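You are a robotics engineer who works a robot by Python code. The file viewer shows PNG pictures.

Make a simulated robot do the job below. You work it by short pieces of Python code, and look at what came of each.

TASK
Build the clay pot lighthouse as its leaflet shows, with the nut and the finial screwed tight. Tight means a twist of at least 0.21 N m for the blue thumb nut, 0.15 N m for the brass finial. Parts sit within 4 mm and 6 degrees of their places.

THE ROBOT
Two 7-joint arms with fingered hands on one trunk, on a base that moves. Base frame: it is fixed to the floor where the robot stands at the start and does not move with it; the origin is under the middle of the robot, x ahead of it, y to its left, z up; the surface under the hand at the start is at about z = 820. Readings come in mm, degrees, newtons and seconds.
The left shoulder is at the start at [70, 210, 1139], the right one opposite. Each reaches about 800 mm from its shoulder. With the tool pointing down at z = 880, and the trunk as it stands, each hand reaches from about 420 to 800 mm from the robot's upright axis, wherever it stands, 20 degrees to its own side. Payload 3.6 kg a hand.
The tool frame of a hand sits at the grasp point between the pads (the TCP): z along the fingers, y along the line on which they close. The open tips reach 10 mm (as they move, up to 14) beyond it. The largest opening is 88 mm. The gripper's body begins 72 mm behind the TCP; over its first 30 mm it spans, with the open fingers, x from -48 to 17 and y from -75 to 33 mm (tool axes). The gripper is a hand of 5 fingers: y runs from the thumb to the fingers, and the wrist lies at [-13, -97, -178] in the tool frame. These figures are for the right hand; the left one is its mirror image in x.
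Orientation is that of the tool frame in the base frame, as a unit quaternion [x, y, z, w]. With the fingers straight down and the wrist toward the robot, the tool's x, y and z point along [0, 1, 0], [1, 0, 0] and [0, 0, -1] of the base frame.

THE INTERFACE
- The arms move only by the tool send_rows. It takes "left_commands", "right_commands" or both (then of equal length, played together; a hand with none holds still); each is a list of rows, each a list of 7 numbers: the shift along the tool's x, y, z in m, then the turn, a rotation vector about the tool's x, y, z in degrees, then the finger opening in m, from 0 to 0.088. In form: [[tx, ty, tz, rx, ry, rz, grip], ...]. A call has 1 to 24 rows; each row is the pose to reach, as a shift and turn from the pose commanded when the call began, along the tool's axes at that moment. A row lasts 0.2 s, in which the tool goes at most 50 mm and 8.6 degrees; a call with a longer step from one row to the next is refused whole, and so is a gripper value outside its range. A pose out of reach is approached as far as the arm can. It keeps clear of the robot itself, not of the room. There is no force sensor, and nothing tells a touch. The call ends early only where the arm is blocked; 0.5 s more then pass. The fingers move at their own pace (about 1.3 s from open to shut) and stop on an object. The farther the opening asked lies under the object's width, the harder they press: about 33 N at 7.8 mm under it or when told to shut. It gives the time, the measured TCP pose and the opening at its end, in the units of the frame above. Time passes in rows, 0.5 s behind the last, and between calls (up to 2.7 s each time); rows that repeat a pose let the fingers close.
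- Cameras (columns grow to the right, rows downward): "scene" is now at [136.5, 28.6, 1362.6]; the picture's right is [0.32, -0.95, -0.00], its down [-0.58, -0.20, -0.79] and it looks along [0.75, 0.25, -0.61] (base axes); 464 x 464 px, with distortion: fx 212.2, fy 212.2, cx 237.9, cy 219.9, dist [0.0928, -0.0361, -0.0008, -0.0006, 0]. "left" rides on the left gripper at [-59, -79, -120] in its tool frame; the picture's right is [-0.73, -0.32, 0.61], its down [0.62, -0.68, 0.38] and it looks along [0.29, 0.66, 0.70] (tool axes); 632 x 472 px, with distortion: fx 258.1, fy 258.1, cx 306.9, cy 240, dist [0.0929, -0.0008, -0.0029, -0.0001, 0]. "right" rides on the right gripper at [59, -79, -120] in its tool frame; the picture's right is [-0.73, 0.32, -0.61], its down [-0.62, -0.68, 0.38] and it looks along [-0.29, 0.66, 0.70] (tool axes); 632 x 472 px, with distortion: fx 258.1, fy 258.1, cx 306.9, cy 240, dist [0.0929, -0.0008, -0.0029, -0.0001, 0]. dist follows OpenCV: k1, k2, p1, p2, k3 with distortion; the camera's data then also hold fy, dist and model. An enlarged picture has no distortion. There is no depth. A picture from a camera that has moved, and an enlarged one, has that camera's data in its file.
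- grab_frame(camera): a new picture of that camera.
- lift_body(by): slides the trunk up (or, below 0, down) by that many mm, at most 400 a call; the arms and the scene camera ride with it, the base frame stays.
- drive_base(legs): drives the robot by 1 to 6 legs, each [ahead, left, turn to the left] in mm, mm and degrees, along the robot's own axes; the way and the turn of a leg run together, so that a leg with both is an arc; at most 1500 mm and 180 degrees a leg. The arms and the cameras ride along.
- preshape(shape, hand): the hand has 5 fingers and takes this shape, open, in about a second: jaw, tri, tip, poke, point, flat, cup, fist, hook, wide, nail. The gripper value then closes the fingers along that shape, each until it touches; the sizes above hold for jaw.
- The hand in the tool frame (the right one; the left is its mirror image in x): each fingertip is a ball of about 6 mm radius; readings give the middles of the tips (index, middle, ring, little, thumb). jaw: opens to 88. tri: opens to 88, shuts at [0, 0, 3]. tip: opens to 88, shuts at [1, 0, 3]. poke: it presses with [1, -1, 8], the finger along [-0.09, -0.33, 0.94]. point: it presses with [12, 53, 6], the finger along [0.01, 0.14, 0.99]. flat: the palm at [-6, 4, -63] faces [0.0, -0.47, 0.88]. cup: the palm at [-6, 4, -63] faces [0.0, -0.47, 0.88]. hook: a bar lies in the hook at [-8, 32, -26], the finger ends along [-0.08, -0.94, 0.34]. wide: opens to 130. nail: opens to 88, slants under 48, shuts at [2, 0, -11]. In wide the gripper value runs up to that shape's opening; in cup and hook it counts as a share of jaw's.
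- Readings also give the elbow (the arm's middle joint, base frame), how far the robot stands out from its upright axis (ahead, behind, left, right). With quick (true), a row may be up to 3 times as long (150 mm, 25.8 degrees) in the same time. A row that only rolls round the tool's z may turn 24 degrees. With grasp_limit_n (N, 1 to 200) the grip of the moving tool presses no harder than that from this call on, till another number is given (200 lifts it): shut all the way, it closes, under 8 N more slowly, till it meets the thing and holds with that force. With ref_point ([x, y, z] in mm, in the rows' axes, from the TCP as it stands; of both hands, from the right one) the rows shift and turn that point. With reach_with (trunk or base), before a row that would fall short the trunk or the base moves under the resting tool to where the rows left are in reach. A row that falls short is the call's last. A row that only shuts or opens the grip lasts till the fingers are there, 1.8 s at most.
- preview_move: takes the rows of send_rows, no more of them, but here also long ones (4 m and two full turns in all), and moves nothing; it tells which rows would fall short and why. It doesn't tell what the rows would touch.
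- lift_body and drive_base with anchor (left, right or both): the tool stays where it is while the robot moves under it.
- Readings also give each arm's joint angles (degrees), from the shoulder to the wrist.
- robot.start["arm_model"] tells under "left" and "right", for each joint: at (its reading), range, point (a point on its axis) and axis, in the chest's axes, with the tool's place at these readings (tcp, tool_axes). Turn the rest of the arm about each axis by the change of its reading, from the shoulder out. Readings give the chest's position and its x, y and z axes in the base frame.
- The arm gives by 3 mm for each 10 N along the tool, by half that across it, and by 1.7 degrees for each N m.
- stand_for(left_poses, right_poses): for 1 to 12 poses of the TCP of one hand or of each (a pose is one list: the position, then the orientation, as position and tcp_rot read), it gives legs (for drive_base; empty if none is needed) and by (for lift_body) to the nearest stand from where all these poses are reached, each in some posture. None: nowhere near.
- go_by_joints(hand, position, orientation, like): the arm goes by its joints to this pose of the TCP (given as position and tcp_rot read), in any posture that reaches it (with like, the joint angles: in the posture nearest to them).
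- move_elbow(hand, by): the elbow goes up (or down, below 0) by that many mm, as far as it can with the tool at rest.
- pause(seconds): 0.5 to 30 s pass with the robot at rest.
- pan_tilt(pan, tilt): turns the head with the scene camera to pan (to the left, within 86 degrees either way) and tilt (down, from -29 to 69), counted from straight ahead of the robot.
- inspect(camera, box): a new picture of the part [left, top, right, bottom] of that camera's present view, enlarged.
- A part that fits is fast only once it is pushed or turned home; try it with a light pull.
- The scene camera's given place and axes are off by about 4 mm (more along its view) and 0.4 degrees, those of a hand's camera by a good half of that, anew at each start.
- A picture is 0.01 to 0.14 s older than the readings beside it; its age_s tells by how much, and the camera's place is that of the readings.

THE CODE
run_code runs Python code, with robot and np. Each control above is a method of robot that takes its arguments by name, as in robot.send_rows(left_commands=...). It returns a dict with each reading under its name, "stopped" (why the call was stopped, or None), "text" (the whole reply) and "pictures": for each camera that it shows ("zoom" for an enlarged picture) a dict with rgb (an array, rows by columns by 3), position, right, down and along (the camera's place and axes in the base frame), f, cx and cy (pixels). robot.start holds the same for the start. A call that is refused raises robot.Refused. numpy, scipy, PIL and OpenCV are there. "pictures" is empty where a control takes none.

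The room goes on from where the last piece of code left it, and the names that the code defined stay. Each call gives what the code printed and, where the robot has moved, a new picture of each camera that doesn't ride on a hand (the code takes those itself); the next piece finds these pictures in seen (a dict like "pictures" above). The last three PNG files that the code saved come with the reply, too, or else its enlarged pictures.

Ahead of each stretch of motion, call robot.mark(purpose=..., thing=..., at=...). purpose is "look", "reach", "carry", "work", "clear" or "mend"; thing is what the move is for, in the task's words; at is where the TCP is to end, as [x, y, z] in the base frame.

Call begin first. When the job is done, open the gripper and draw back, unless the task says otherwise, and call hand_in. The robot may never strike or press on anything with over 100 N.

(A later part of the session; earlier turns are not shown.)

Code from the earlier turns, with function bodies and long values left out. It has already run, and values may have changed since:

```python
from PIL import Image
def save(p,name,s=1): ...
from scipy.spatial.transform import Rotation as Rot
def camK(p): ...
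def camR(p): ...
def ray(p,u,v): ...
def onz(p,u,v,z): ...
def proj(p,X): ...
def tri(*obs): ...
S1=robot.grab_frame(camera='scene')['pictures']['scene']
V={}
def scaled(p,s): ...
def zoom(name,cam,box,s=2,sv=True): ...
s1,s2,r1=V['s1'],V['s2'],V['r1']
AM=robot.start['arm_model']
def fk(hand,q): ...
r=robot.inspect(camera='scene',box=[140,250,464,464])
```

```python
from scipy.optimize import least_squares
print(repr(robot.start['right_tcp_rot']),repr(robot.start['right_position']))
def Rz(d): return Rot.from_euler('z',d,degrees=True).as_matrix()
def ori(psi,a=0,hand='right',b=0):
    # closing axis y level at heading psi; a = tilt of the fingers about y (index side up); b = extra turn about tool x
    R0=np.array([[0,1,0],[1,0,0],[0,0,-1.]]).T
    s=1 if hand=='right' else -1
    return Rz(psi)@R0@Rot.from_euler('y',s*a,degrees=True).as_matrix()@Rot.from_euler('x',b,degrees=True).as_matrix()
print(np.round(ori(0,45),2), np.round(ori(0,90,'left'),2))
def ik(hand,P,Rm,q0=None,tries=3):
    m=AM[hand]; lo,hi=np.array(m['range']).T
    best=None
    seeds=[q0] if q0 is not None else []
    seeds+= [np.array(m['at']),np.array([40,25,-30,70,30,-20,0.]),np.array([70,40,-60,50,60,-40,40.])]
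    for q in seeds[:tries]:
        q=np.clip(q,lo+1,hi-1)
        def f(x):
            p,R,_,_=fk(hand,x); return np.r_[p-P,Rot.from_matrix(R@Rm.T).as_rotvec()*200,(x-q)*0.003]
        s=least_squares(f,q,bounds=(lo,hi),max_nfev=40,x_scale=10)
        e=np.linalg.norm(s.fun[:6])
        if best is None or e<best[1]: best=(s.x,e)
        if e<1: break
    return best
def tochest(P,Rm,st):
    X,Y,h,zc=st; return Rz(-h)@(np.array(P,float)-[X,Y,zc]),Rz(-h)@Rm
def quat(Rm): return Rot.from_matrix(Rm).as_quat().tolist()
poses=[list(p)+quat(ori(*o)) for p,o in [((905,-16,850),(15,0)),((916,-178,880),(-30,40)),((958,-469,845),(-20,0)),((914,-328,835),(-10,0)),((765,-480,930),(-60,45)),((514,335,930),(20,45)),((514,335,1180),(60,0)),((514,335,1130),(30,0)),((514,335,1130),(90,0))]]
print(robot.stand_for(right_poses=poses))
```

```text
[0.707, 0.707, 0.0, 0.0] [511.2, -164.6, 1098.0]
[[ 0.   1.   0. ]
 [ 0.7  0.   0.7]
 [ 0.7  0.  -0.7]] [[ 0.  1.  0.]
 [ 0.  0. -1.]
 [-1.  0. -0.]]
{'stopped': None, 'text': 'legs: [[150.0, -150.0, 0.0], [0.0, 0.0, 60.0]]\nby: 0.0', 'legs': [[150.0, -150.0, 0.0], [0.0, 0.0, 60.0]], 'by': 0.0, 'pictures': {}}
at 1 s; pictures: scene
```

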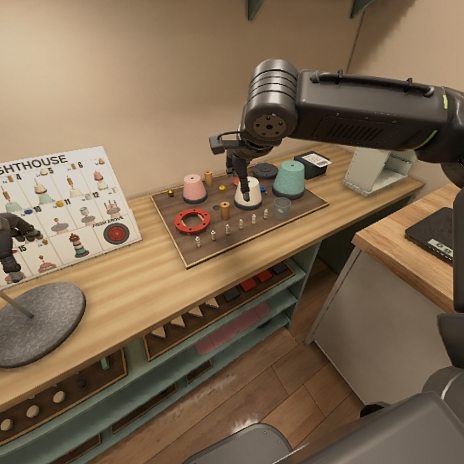

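```python
from scipy.spatial.transform import Slerp
LAST=dict(robot.start)
def meas(hand,r=None):
    r=r or LAST; return np.array(r[hand+'_position'],float),Rot.from_quat(r[hand+'_tcp_rot']).as_matrix()
CMD={'left':[np.array([514.5,244.7,1031.6]),ori(0,0,'left'),88.],'right':[np.array([511.4,-164.6,1098.2]),ori(0,0),88.]}
def ang(A,B): return np.degrees(np.linalg.norm(Rot.from_matrix(A.T@B).as_rotvec()))
def traj(hand,wps,w=1.6,start=None):
    # wps: (P,R,grip,v mm/row[,deg/row]); None keeps the former value
    P,Rm,g=start or CMD[hand]; T=[0.];Ps=[P];Rs=[Rm];G=[g]
    for wp in wps:
        p=Ps[-1] if wp[0] is None else np.array(wp[0],float); R=Rs[-1] if wp[1] is None else wp[1]; gg=G[-1] if wp[2] is None else wp[2]
        v=wp[3] if len(wp)>3 else 42; vr=wp[4] if len(wp)>4 else 7.5
        T.append(T[-1]+max(np.linalg.norm(p-Ps[-1])/v,ang(Rs[-1],R)/vr,0.3)); Ps.append(p);Rs.append(R);G.append(gg)
    T=np.array(T);Ps=np.array(Ps); n=int(np.ceil(T[-1]+w-1e-6)); T=T*(n-w)/T[-1]; sl=Slerp(T,Rot.from_matrix(np.array(Rs))); out=[]
    for k in range(1,n+1):
        ts=np.clip(np.linspace(k-w,k,9),0,T[-1])
        out.append((np.array([np.interp(ts,T,Ps[:,i]).mean() for i in range(3)]),sl(ts).mean().as_matrix(),float(np.interp(ts[-1],T,G))))
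    return out
def torows(base,tr):
    P,Rm,_=base
    return [list(map(float,np.r_[Rm.T@(p-P)/1000,Rot.from_matrix(Rm.T@R).as_rotvec(degrees=True),max(g,0)/1000])) for p,R,g in tr]
def report(r,hands):
    for h in hands:
        p,R=meas(h,r); print(h,'t',r['time_s'],'pos',p,'err',p-CMD[h][0],'rot err',np.round(Rot.from_matrix(R@CMD[h][1].T).as_rotvec(degrees=True),2).tolist(),'open',r[h+'_opening'],'q',r[h+'_joint angles'],'elb',r[h+'_elbow'])
    print('stopped:',r['stopped'],'| chest',r['chest position'],'base',r['robot x, y, heading'])
def play(trs,quiet=False,**kw):
    global LAST
    n=max(len(t) for t in trs.values()); trs={h:t+[t[-1]]*(n-len(t)) for h,t in trs.items()}
    k=int(np.ceil(n/24)); cuts=[0]+[min(n,24*(i+1)) for i in range(k)]
    for a,b in zip(cuts[:-1],cuts[1:]):
        r=robot.send_rows(**{h+'_commands':torows(CMD[h],t[a:b]) for h,t in trs.items()},**kw); LAST=r
        for h,t in trs.items(): CMD[h]=list(t[b-1])
        if r['stopped']:
            print(r['text']); report(r,trs); raise RuntimeError('stopped: '+str(r['stopped']))
    if not quiet: report(r,trs)
    return r
def go(hand,wps,w=1.6,**kw): return play({hand:traj(hand,wps,w)},**kw)
def prev(hand,tr):
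    idx=np.unique(np.linspace(0,len(tr)-1,min(24,len(tr))).round().astype(int))
    print(len(tr),'rows;',robot.preview_move(**{hand+'_commands':torows(CMD[hand],[tr[i] for i in idx])})['text'])
def spheres(hand,P,Rm,g):
    s=[]
    for x,z in((5,2),(-9,3),(-23,0),(-36,-16)):
        s+=[(x,g/2+6,z,7),(x,g*.33+24,z-22,9),(x,g*.15+32,-50,10)]
    s+=[(0,-g/2-6,1,7),(0,-g*.3-22,-25,10),(0,-g*.1-38,-55,14)]
    for x in(-32,2):
        for y,z in((17,-75),(-20,-88),(-58,-90),(-10,-115),(-70,-125)): s.append((x,y,z,17))
    s+=[(59,-79,-124,24),(-13,-65,-135,45),(-13,-97,-178,52)]
    s=np.array(s,float)
    if hand=='left': s[:,0]*=-1
    return s[:,:3]@Rm.T+P,s[:,3]
def clear(hand,tr,cyls):
    out={}
    for n,(x,y,r,z0,z1) in cyls.items():
        m=1e9
        for P,Rm,g in tr:
            c,rr=spheres(hand,P,Rm,g); dh=np.hypot(c[:,0]-x,c[:,1]-y)-r; dz=np.maximum(c[:,2]-z1,z0-c[:,2])
            d=np.where((dh>0)&(dz>0),np.hypot(dh,dz),np.maximum(dh,dz))-rr; m=min(m,d.min())
        out[n]=round(float(m))
    return out
tr=traj('left',[((420,240,1050),ori(8,25,'left'),None),((385,300,1070),ori(18,55,'left'),None),((380,430,1080),ori(33,90,'left'),None)])
print(clear('left',tr,{'rod':(514,335,4,820,1250)})); prev('left',tr)
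```

```text
{'rod': 30}
15 rows; every row is in reach
left fingertips at the last pose, as now bent (base frame): [[421.0, 454.0, 1086.0], [422.0, 454.0, 1072.0], [420.0, 457.0, 1058.0], [410.0, 469.0, 1045.0], [337.0, 401.0, 1081.0]]
at 1 s; pictures: scene
```

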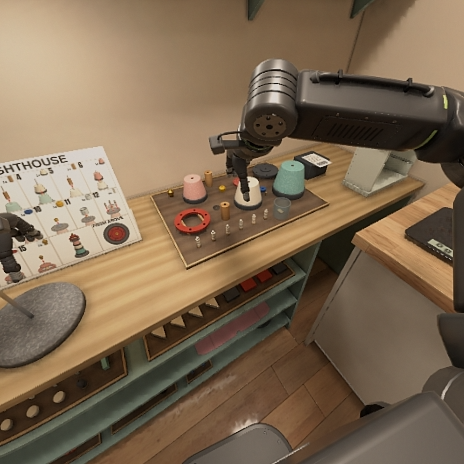

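```python
robot.mark(purpose='look',thing='leaflet',at=[380,430,1080])
play({'left':tr})
r=robot.pan_tilt(pan=28,tilt=36); LAST=r
S2=robot.grab_frame(camera='scene')['pictures']['scene']
print(proj(S2,[[630,513,820],[706,99,820],[700,520,1100],[514,335,1150]]))
L1=robot.grab_frame(camera='left')['pictures']['left']; save(L1,'a.png')
```

```text
left t 5.7 pos [ 378.2  429.5 1080.7] err [-1.8 -0.5  0.7] rot err [-0.03, 0.29, -0.3] open 87.6 q [121.5, 132.2, -115.2, 120.4, 144.6, -30.5, 19.6] elb [-81.6, 456.2, 1029.5]
stopped: None | chest [2.3, 0.5, 1139.1] base [-0.5, 0.3, 0.1]
[[193.  232.3]
 [300.7 255.4]
 [193.6 157.9]
 [205.5 175.2]]
at 7 s; pictures: scene, a.png
```

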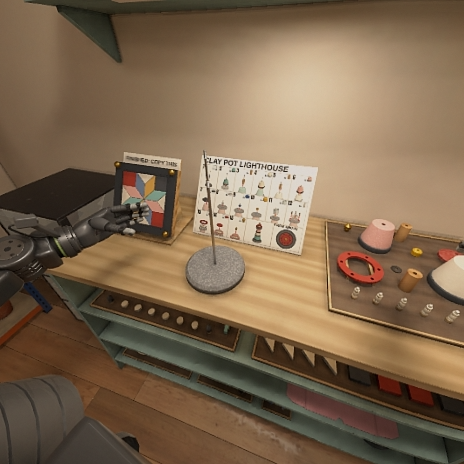

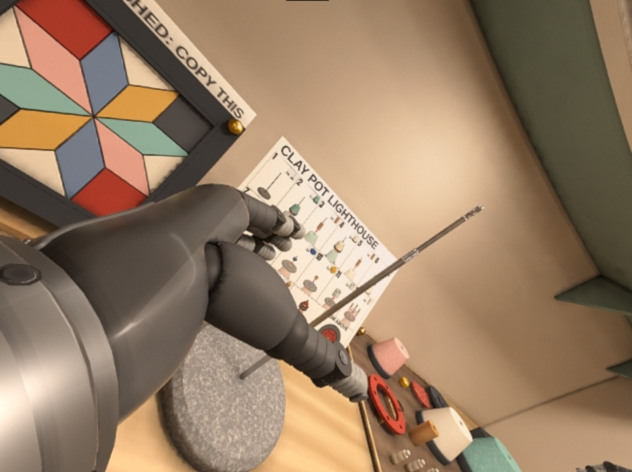

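```python
zoom('a','scene',[185,155,265,235],2.5); zoom('rodL','left',[385,180,505,280]); zoom('rodS','scene',[168,140,246,218])
```

```text
at 7 s; pictures: a.png, rodL.png, rodS.png
```

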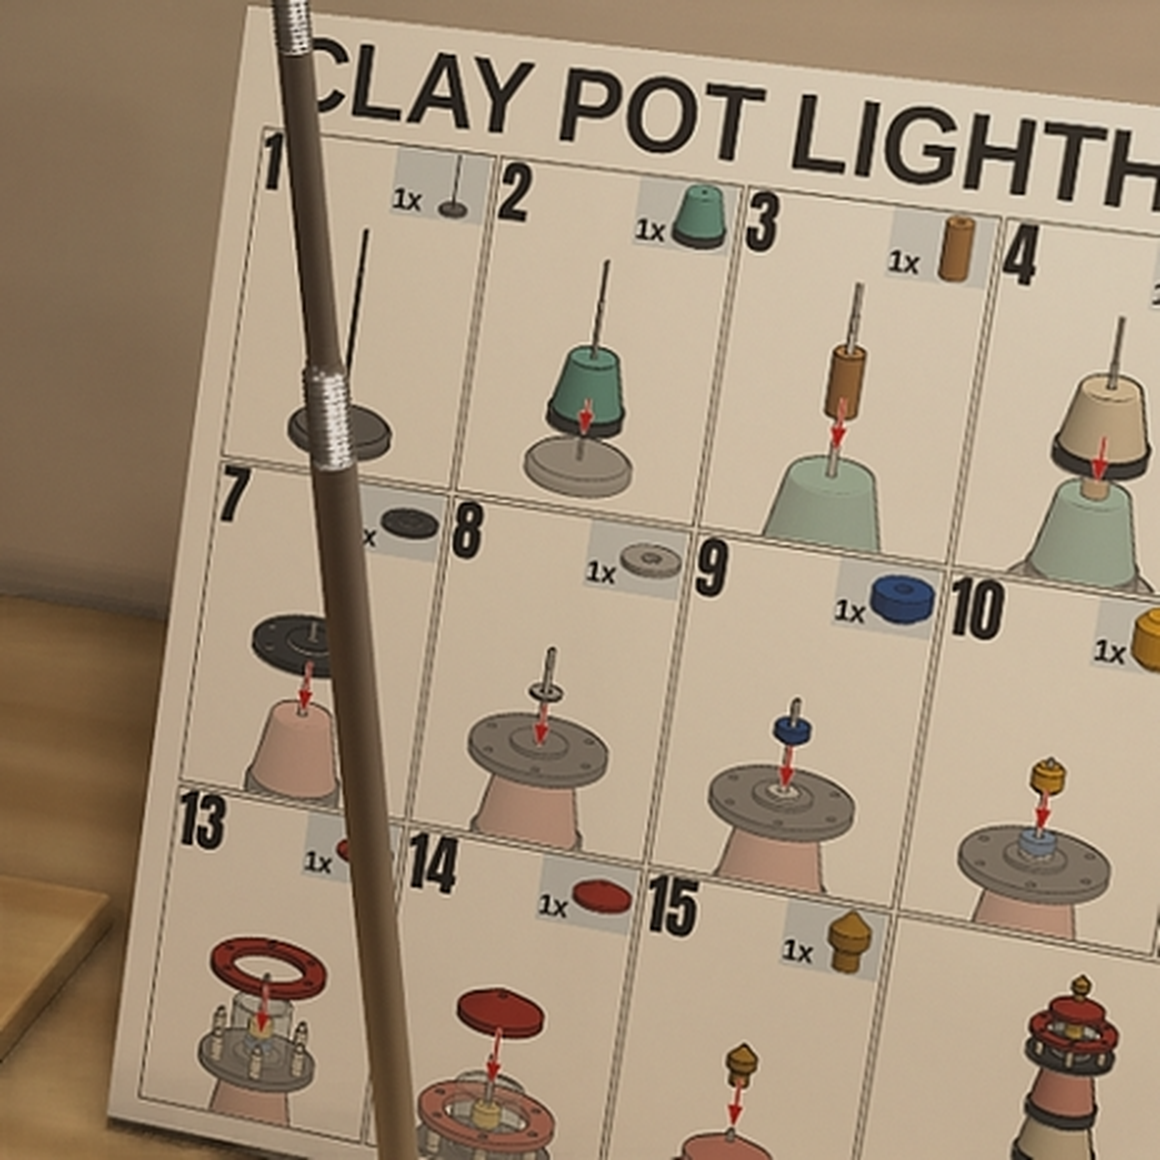

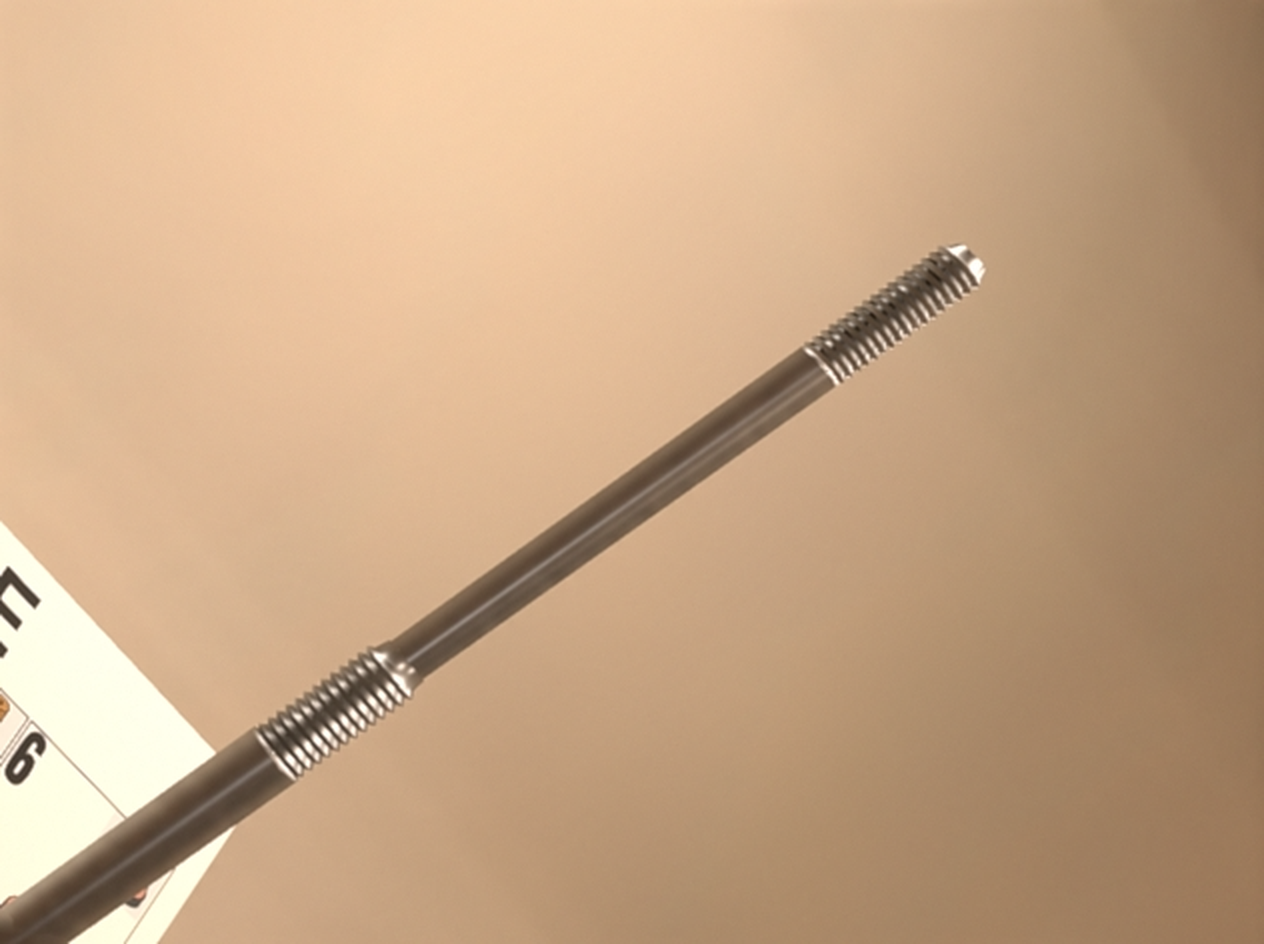

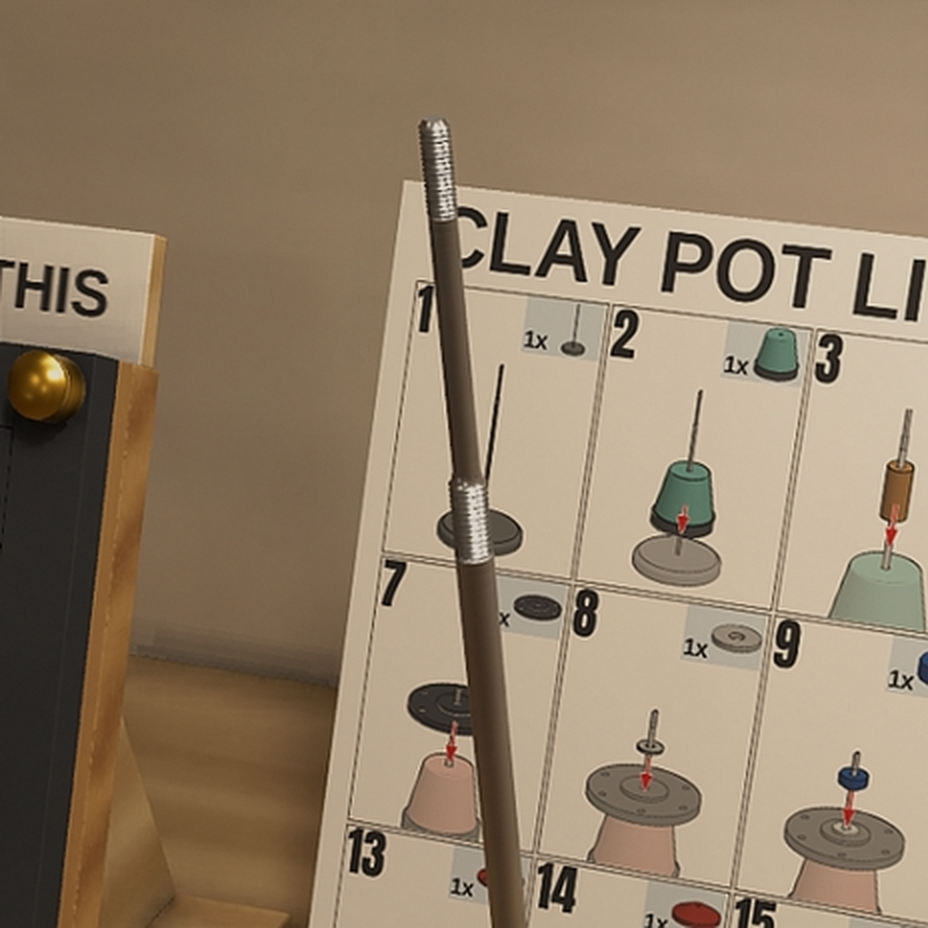

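```python
rl,rs=V['rodL'],V['rodS']
for n,a,b in [('tip',(974,256),(434,121)),('thr6 low',(822,366),(443,217)),('thr8 top',(398,666),(467,485)),('thr8 low',(276,754),(476,558))]: print(n,*tri((rl,*a),(rs,*b)))
zoom('footL','left',[150,300,310,472]); zoom('footS','scene',[176,225,254,303]); zoom('a','scene',[232,160,310,238],2.5)
```

```text
tip [ 514.2  330.9 1209.9] [0.1, 0.1]
thr6 low [ 514.2  330.8 1191.6] [0.1, 0.1]
thr8 top [ 514.   331.  1136.6] [0.7, 0.7]
thr8 low [ 514.5  330.8 1119.8] [0.6, 0.6]
at 7 s; pictures: footL.png, footS.png, a.png
```

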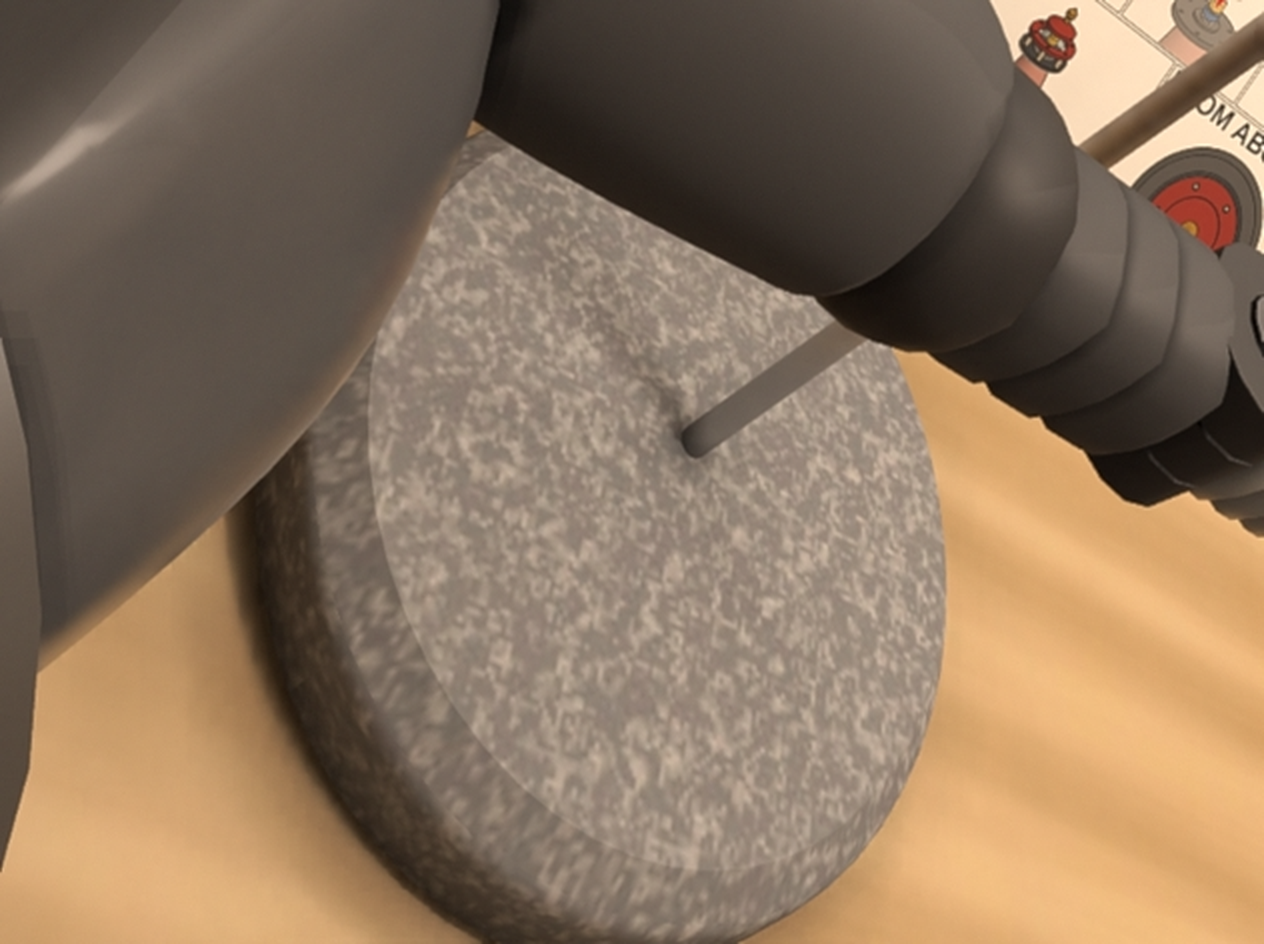

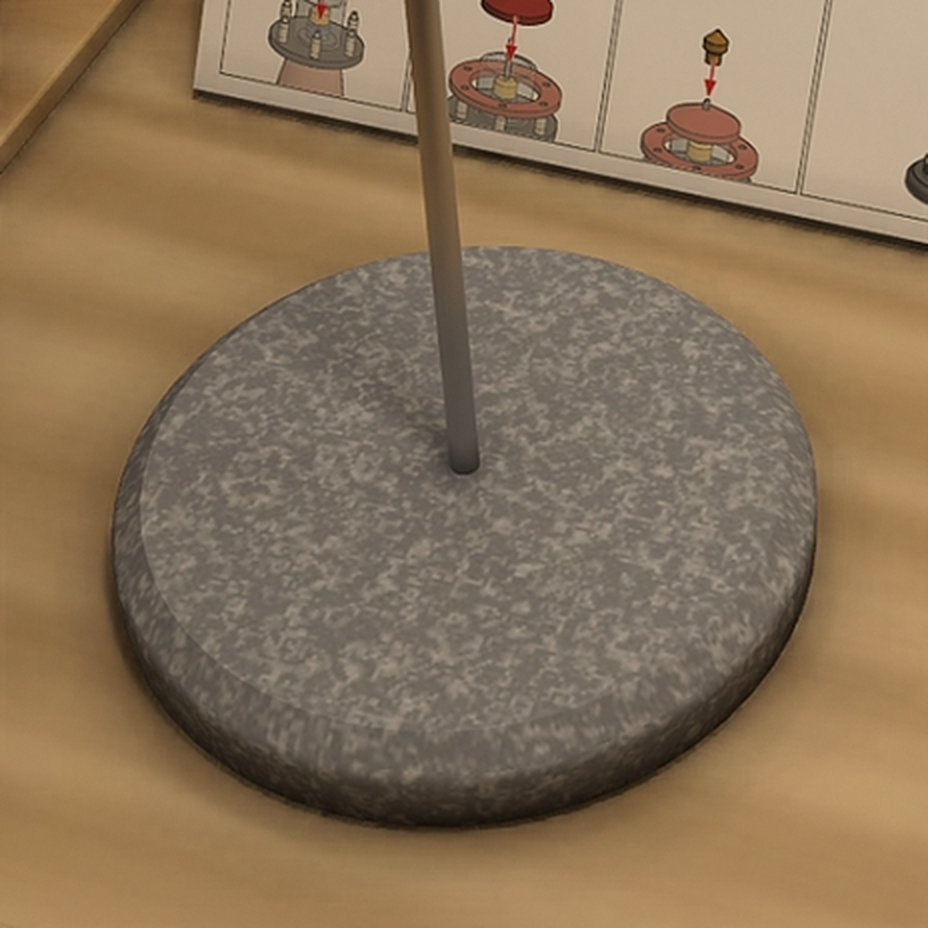

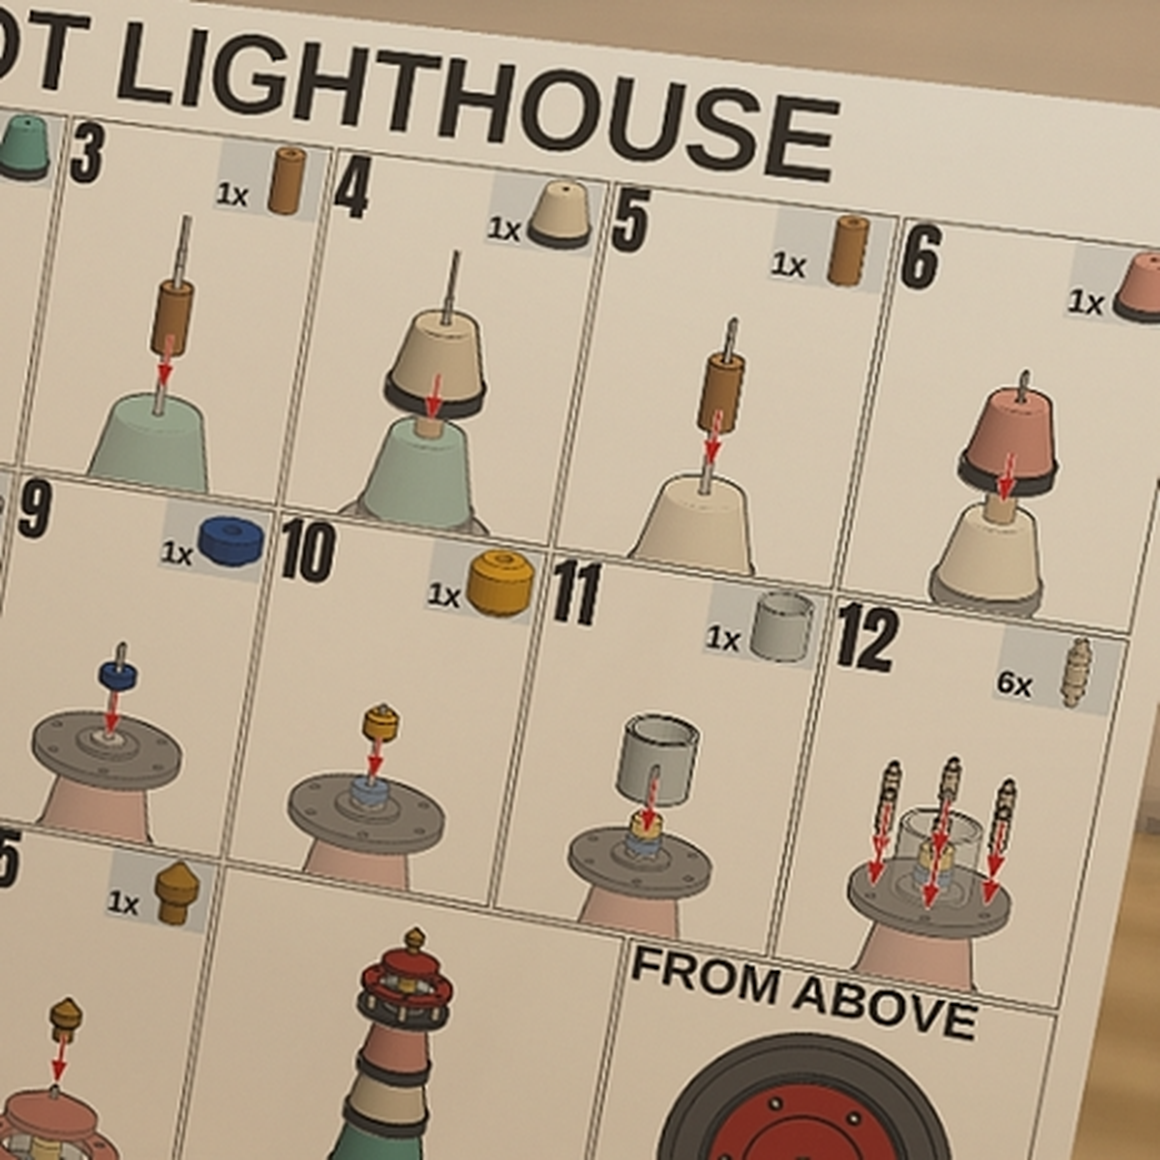

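```python
print('foot',*tri((V['footL'],696,441),(V['footS'],465,464)))
ZD=scaled(r['pictures']['zoom'],2) if 'zoom' in r['pictures'] else None
save(scaled(S1,2.5),'a.png')
for z in (100,250,400): print(z,[onz(S1,u,v,z)[:2] for u,v in [(186,462),(200,447),(230,434),(262,423),(277,429),(290,448)]])
def planeh(p,top,bot,zb):
    B=onz(p,*bot,zb); o,w=ray(p,*top); t=np.dot(B[:2]-o[:2],w[:2])/np.dot(w[:2],w[:2]); return B,o+t*w
print('near sp',planeh(s1,(692,512),(700,669),824)); print('far sp',planeh(s1,(495,141),(510,286),824))
```

```text
foot [515.4 330.8 844. ] [1.4, 1.4]
100 [array([212.5, 150.6]), array([233. ,  92.1]), array([226.4, -30. ]), array([ 211.1, -165.8]), array([ 174.3, -216.6]), array([ 109.9, -239.8])]
250 [array([203. , 129.2]), array([221. ,  77.7]), array([215.2, -29.8]), array([ 201.8, -149.4]), array([ 169.4, -194.1]), array([ 112.6, -214.6])]
400 [array([193.5, 107.8]), array([209.1,  63.3]), array([204.1, -29.6]), array([ 192.5, -133. ]), array([ 164.5, -171.6]), array([ 115.4, -189.3])]
near sp (array([ 711.8, -189.3,  824. ]), array([ 711.8, -189.3,  888.2]))
far sp (array([ 952.1, -187.1,  824. ]), array([ 952.1, -187.2,  887.6]))
at 7 s; pictures: a.png
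```

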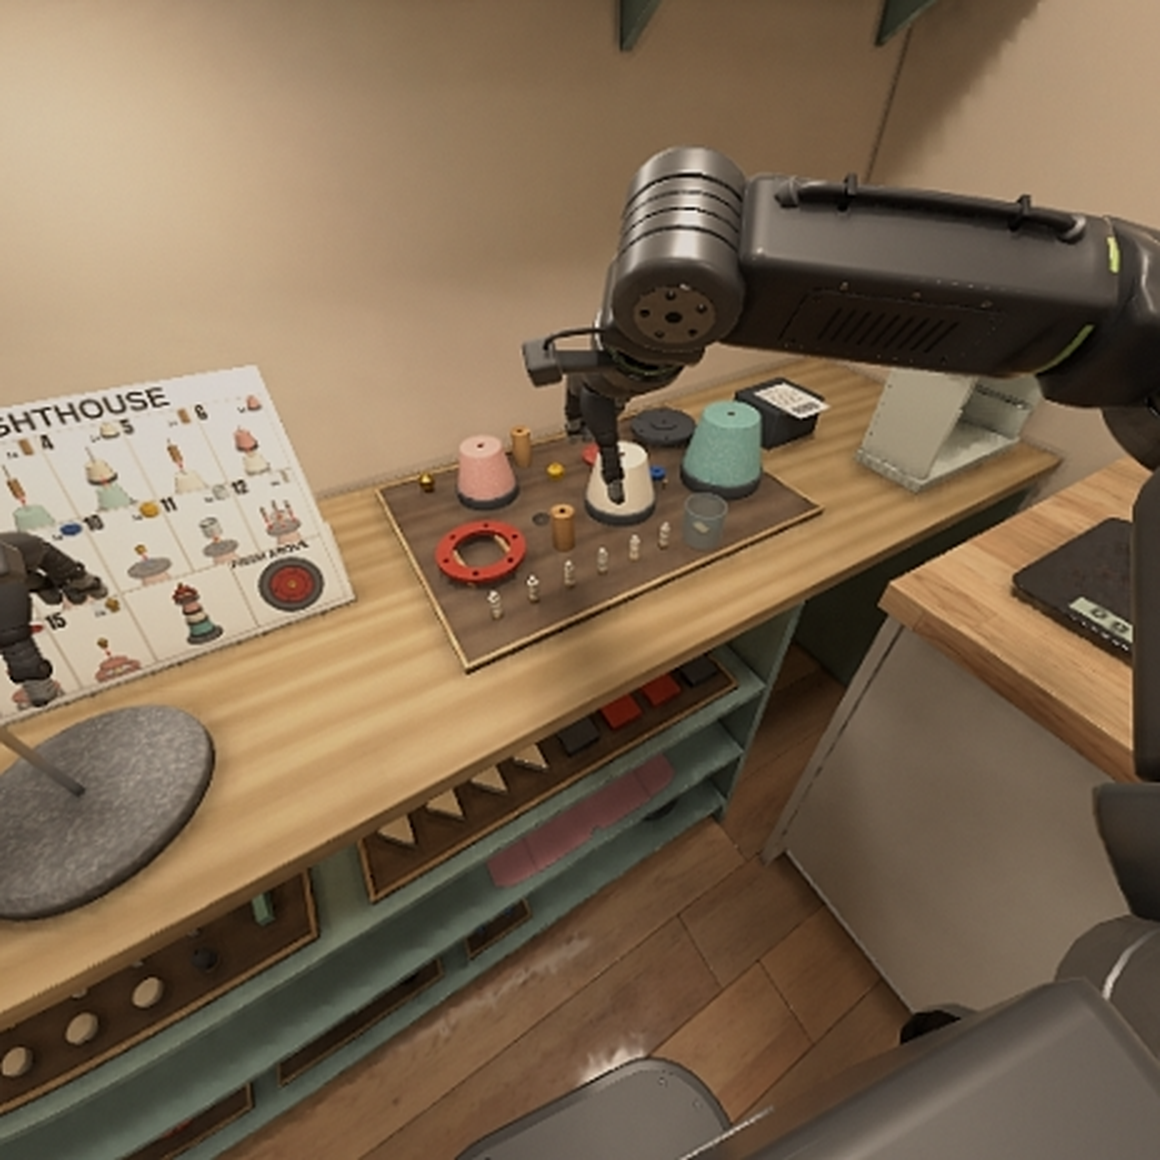

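```python
print('dark thing left',onz(S2,20,200,880),onz(S2,80,170,880),onz(S2,60,222,880),' rack',onz(S2,48,305,0))
tr=traj('right',[((680,-490,1060),ori(-60,45),None)]); prev('right',tr)
st=(115,-69,56,1139)
for h,P,Rm in [('right',(680,-490,1060),ori(-60,45)),('left',CMD['left'][0],CMD['left'][1]),('right',(765,-480,925),ori(-60,45)),('right',(514,331,1330),ori(35,45)),('right',(514,331,945),ori(35,45)),('right',(958,-469,845),ori(-75,45))]:
    q,e=ik(h,*tochest(P,Rm,st)); print(h,P,q,round(e,1))
```

```text
dark thing left [ 413.2 1222.9  880. ] [ 719.2 1319.1  880. ] [399.  922.9 880. ]  rack [ 306.3 1599.2    0. ]
12 rows; every row is in reach
right fingertips at the last pose, as now bent (base frame): [[708.0, -530.0, 1062.0], [700.0, -536.0, 1051.0], [690.0, -542.0, 1043.0], [671.0, -550.0, 1046.0], [655.0, -447.0, 1059.0]]
right (680, -490, 1060) [-53.8  20.6 115.8 109.7  59.  -78.4  61.4] 0.0
left [ 380.  430. 1080.] [ 51.   36.  -39.9  84.1 129.6 -49.9  23.6] 0.0
right (765, -480, 925) [  74.1  147.  -113.3   96.8   23.1  -13.8  146.4] 0.0
right (514, 331, 1330) [124.6  41.5 -80.4  89.6  88.8 -73.8  91.2] 0.0
right (514, 331, 945) [ 75.   54.9 -87.2 118.1  31.6 -48.7 120.1] 0.0
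right (958, -469, 845) [  80.2   94.8 -147.    41.8   49.5  -10.4  166.9] 0.0
at 7 s; pictures: scene
```

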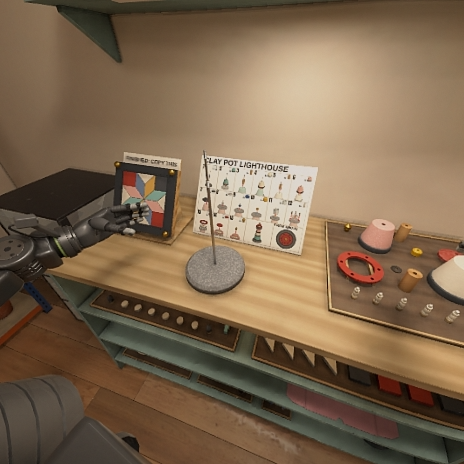

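```python
robot.mark(purpose='reach',thing='green pot',at=[680,-490,1060])
play({'right':tr})
zoom('g0','right',[0,0,632,472],1.5)
r=robot.drive_base(legs=[[0,0,45],[42,-125,0]],anchor='both'); LAST=r; print(r['text'])
```

```text
right t 10.6 pos [ 680.9 -489.6 1059.7] err [ 0.9  0.4 -0.3] rot err [-0.3, 0.13, 0.01] open 87.9 q [102.6, 65.5, -101.6, 72.3, 65.7, -41.9, 95.1] elb [219.4, -475.8, 1167.3]
stopped: None | chest [2.6, -1.2, 1139.3] base [-0.5, 0.3, 0.1]
time_s: 13.4
left_position: [379.1, 428.2, 1081.7]
left_tcp_rot: [0.338, 0.622, -0.339, 0.62]
left_opening: 87.6
left_shape: jaw
left_fingertips: [[-4.7, 49.0, 2.7], [9.4, 49.8, 2.8], [23.2, 49.7, 0.5], [36.4, 48.9, -15.9], [0.5, -49.6, 0.7]]
left_joint angles: [141.5, 110.7, -142.6, 117.2, 152.0, -20.8, 13.3]
left_elbow: [-93.9, 497.5, 1055.5]
right_position: [679.2, -490.7, 1059.4]
right_tcp_rot: [0.893, 0.238, 0.369, -0.098]
right_opening: 87.9
right_shape: jaw
right_fingertips: [[5.5, 49.8, 2.2], [-8.8, 49.0, 3.5], [-23.5, 49.9, 0.6], [-35.7, 48.3, -16.3], [-0.4, -49.9, 1.3]]
right_joint angles: [103.3, 89.8, -96.3, 82.4, 62.2, -46.8, 91.8]
right_elbow: [221.5, -474.7, 1142.7]
trunk travel left (down, up): [-675.0, 265.0]
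robot x, y, heading: [-2.5, 0.8, 14.1]
stands out: [568.0, 267.0, 570.0, 711.0]
chest position: [2.6, -1.2, 1139.3]
chest axes: [[0.9703, 0.2419, -0.0014], [-0.2419, 0.9703, 0.0003], [0.0015, 0.0, 1.0]]
head pan, tilt: [28.0, 36.0]
cut short: leg 1
at 13 s; pictures: scene, g0.png
```

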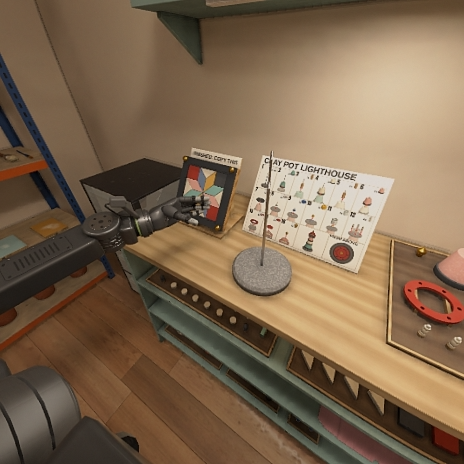

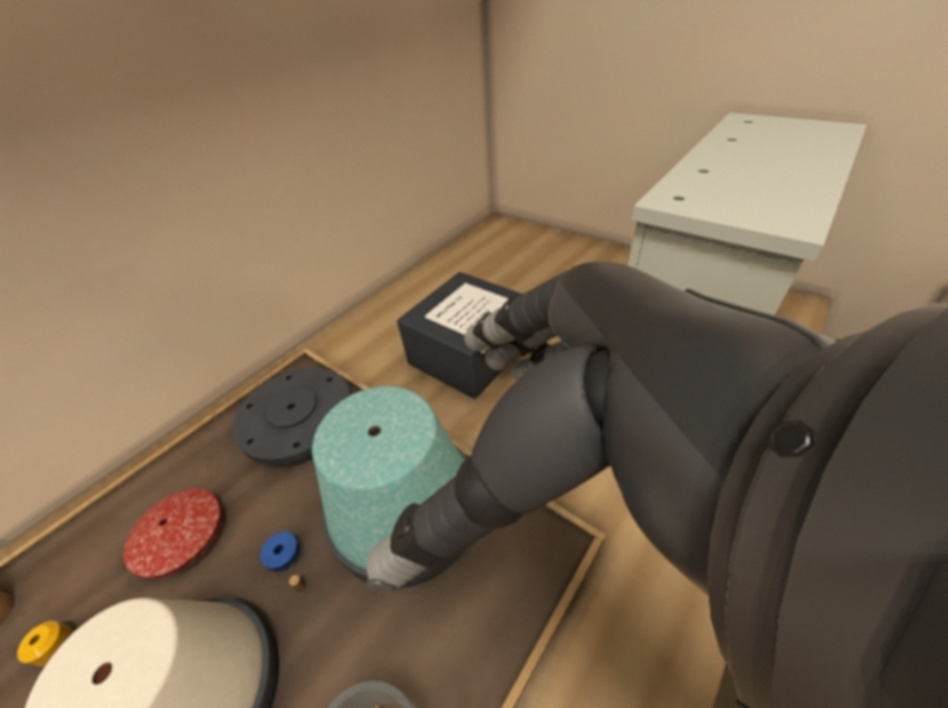

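```python
robot.mark(purpose='reach',thing='green pot',at=[680,-490,1060])
r=robot.move_elbow(hand='left',by=100); print(r['left_joint angles'],r['left_elbow'],r['left_position'],r['stopped'])
if r['left_joint angles'][2]>-120:
    r=robot.drive_base(legs=[[0,0,31],[43,-127,0]],anchor='both'); LAST=r
print(r['text'])
```

```text
[135.9, 108.4, -139.6, 117.2, 161.9, -19.6, 4.4] [-95.2, 499.2, 1067.6] [379.0, 428.1, 1081.6] None
time_s: 14.3
left_position: [379.0, 428.1, 1081.6]
left_tcp_rot: [0.338, 0.622, -0.339, 0.62]
left_opening: 87.6
left_shape: jaw
left_fingertips: [[-4.7, 49.0, 2.7], [9.4, 49.8, 2.8], [23.2, 49.7, 0.5], [36.4, 48.9, -15.9], [0.5, -49.6, 0.7]]
left_joint angles: [135.9, 108.4, -139.6, 117.2, 161.9, -19.6, 4.4]
left_elbow: [-95.2, 499.2, 1067.6]
left hand out of reach, approached as far as the arm can: row 1
right_position: [679.5, -490.5, 1059.6]
right_tcp_rot: [0.892, 0.239, 0.37, -0.097]
right_opening: 87.9
right_shape: jaw
right_fingertips: [[5.5, 49.8, 2.2], [-8.8, 49.0, 3.5], [-23.5, 49.9, 0.6], [-35.7, 48.3, -16.3], [-0.4, -49.9, 1.3]]
right_joint angles: [103.1, 89.8, -96.5, 82.4, 62.1, -46.5, 92.0]
right_elbow: [221.9, -477.9, 1144.4]
trunk travel left (down, up): [-675.0, 265.0]
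robot x, y, heading: [-2.5, 0.8, 14.1]
stands out: [568.0, 267.0, 573.0, 711.0]
chest position: [1.1, 0.3, 1140.9]
chest axes: [[0.9703, 0.2417, -0.0014], [-0.2417, 0.9703, 0.0003], [0.0014, 0.0, 1.0]]
head pan, tilt: [28.0, 36.0]
at 14 s; pictures: scene
```

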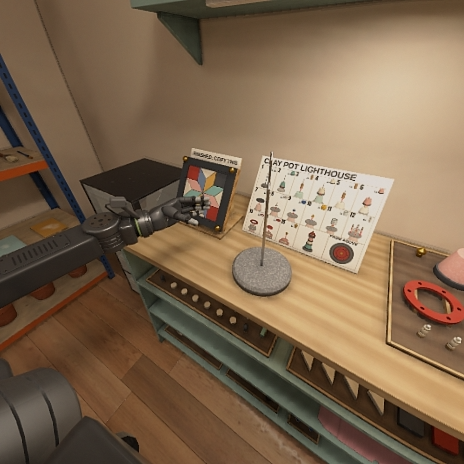

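```python
r=robot.drive_base(legs=[[120,-76,16]],anchor='both'); LAST=r; print(r['text'])
```

```text
time_s: 18.2
left_position: [379.3, 427.0, 1082.9]
left_tcp_rot: [0.338, 0.62, -0.34, 0.621]
left_opening: 87.6
left_shape: jaw
left_fingertips: [[-4.7, 49.0, 2.7], [9.4, 49.8, 2.8], [23.2, 49.7, 0.5], [36.4, 48.9, -15.9], [0.5, -49.6, 0.7]]
left_joint angles: [138.7, 106.5, -142.7, 118.6, 164.8, -32.0, 2.4]
left_elbow: [-77.4, 438.4, 1070.6]
right_position: [674.7, -494.3, 1060.4]
right_tcp_rot: [0.893, 0.238, 0.37, -0.096]
right_opening: 87.9
right_shape: jaw
right_fingertips: [[5.5, 49.8, 2.2], [-8.8, 49.0, 3.5], [-23.5, 49.9, 0.6], [-35.7, 48.3, -16.3], [-0.4, -49.9, 1.3]]
right_joint angles: [103.7, 139.7, -84.0, 115.6, 65.1, -56.1, 83.9]
right_elbow: [229.8, -469.1, 1088.5]
trunk travel left (down, up): [-673.0, 267.0]
robot x, y, heading: [138.3, -23.9, 29.8]
stands out: [496.0, 267.0, 576.0, 736.0]
chest position: [139.3, -26.4, 1137.5]
chest axes: [[0.8693, 0.4943, -0.0003], [-0.4943, 0.8693, 0.0002], [0.0003, -0.0001, 1.0]]
head pan, tilt: [28.0, 36.0]
at 18 s; pictures: scene
```

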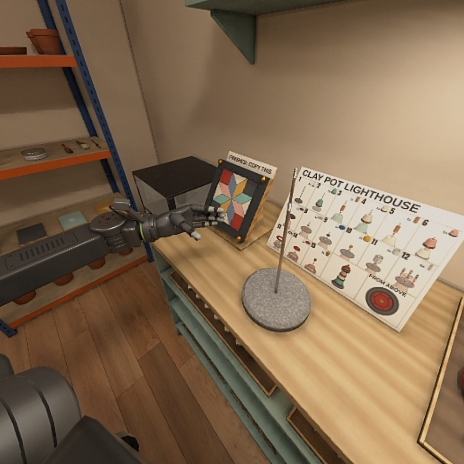

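```python
def resync(hand,r=None):
    p,R=meas(hand,r); CMD[hand][0]=p; CMD[hand][1]=R
resync('left'); resync('right')
def zat(name,cam,X,half=None,s=2,sv=True,full=None):
    p=full or robot.grab_frame(camera=cam)['pictures'][cam]; u,v=proj(p,X)[0]; H,W=p['rgb'].shape[:2]
    hx=half or W/12; hy=hx*H/W
    u=np.clip(u,hx,W-hx); v=np.clip(v,hy,H-hy)
    q=zoom(name,cam,[u-hx,v-hy,u+hx,v+hy],s,sv); q['cam']=cam; return q
zat('rodS2','scene',(514,331,1170),45); zat('footS2','scene',(514,331,844),40,sv=False)
zat('rodL2','left',(514,331,1170),60,sv=False)
robot.mark(purpose='look',thing='tray of parts',at=[675,-494,1060])
r=robot.pan_tilt(pan=-52,tilt=45); LAST=r
S3=robot.grab_frame(camera='scene')['pictures']['scene']
zat('t1','scene',(850,-420,870),48,full=S3); zat('t2','scene',(850,-140,860),48,full=S3)
```

```text
at 20 s; pictures: scene, rodS2.png, t1.png, t2.png
```

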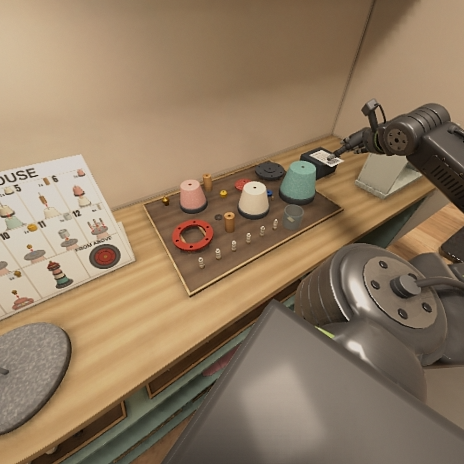

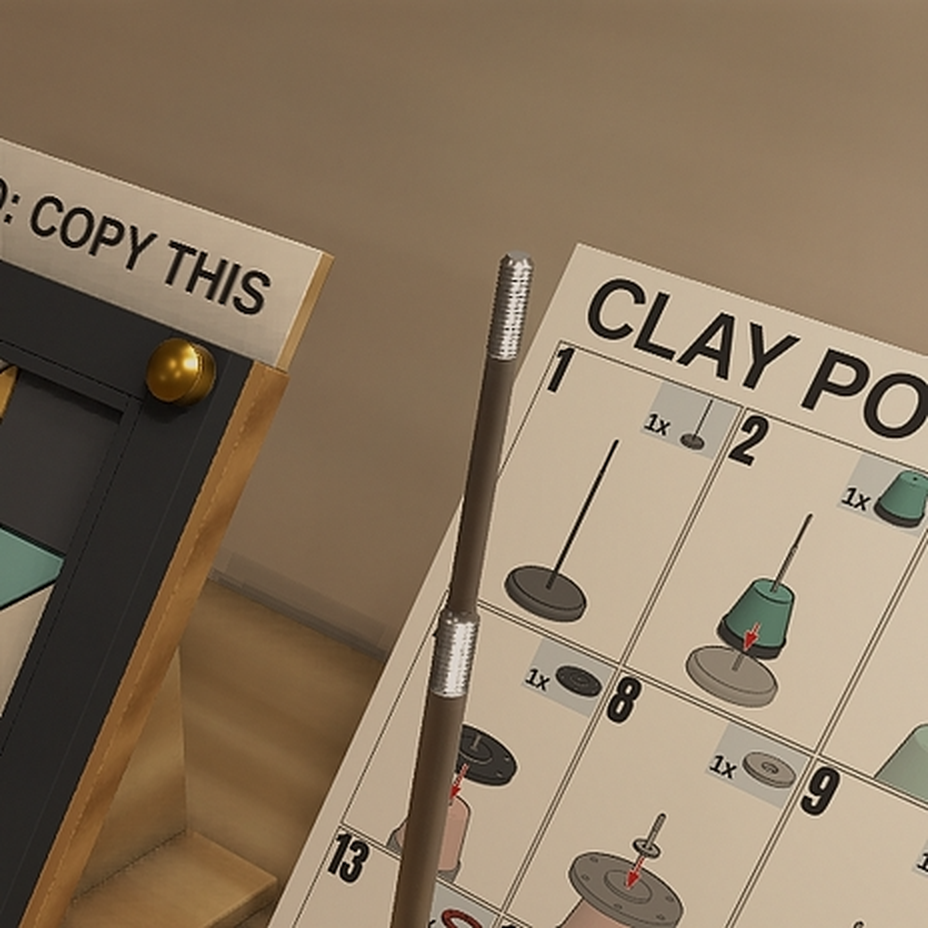

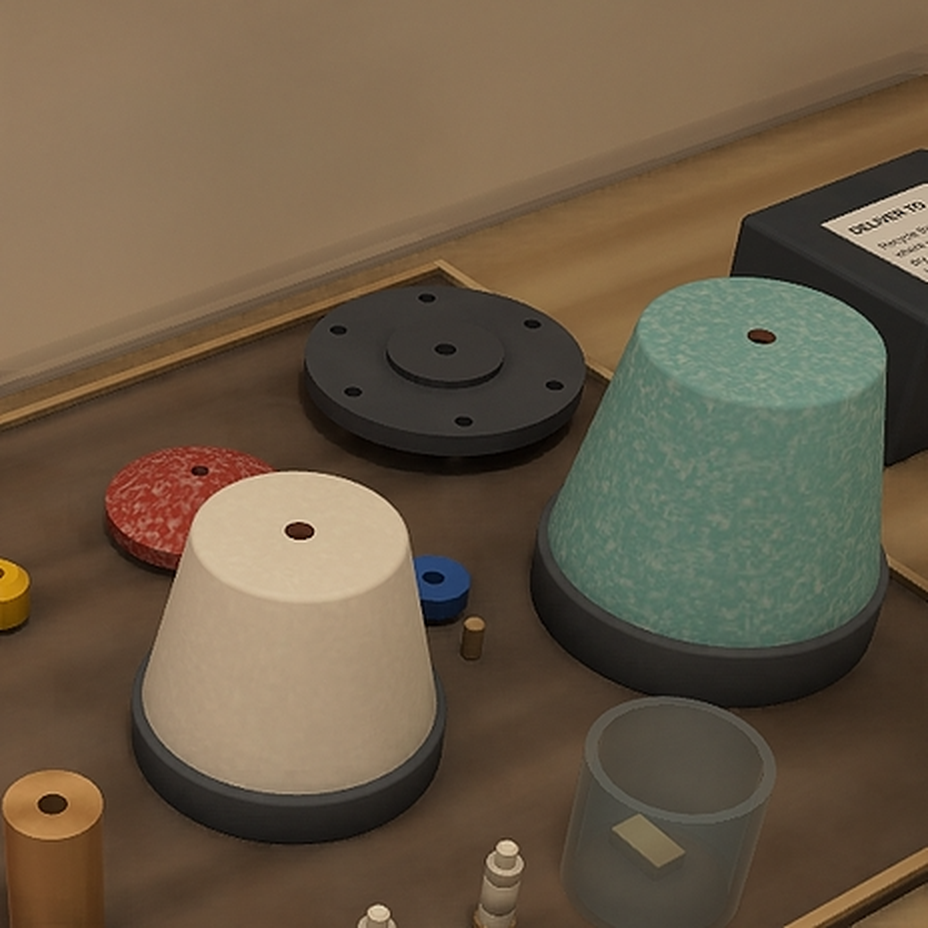

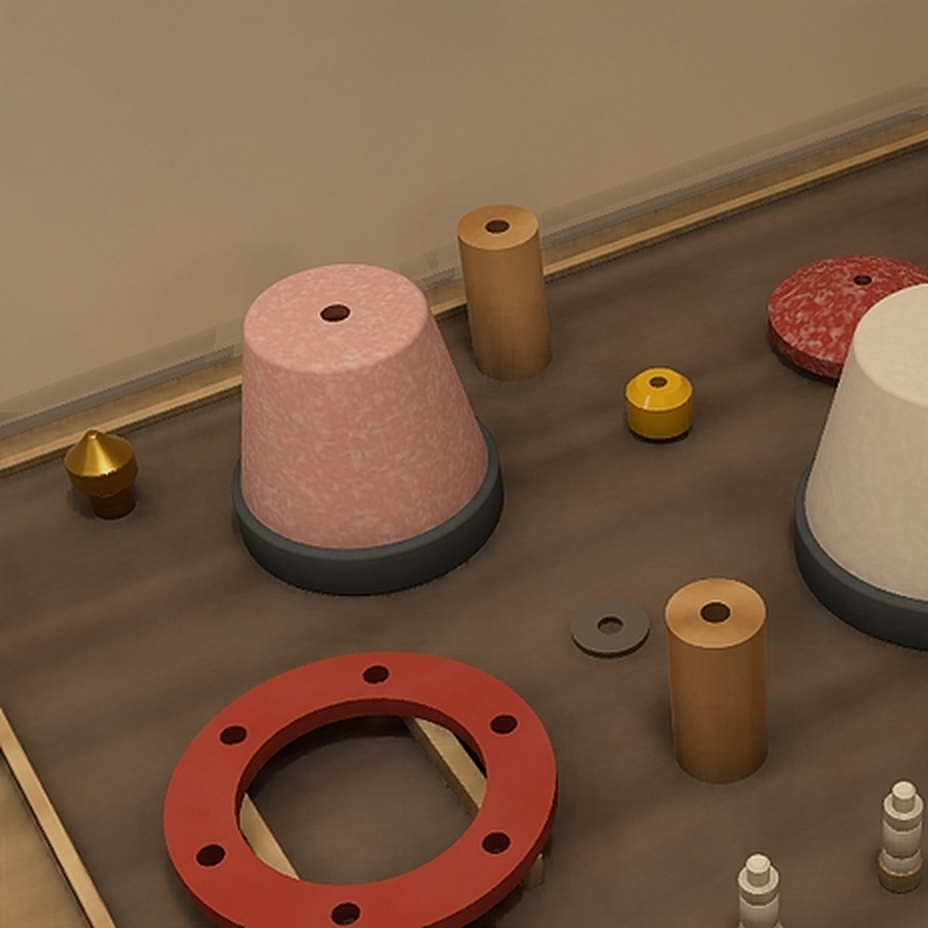

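```python
R1=robot.grab_frame(camera='right')['pictures']['right']
zoom('h1','right',[120,210,320,400]); zoom('h2','right',[0,300,220,472]); zat('t3','scene',(650,-230,850),50,full=S3)
```

```text
at 20 s; pictures: h1.png, h2.png, t3.png
```

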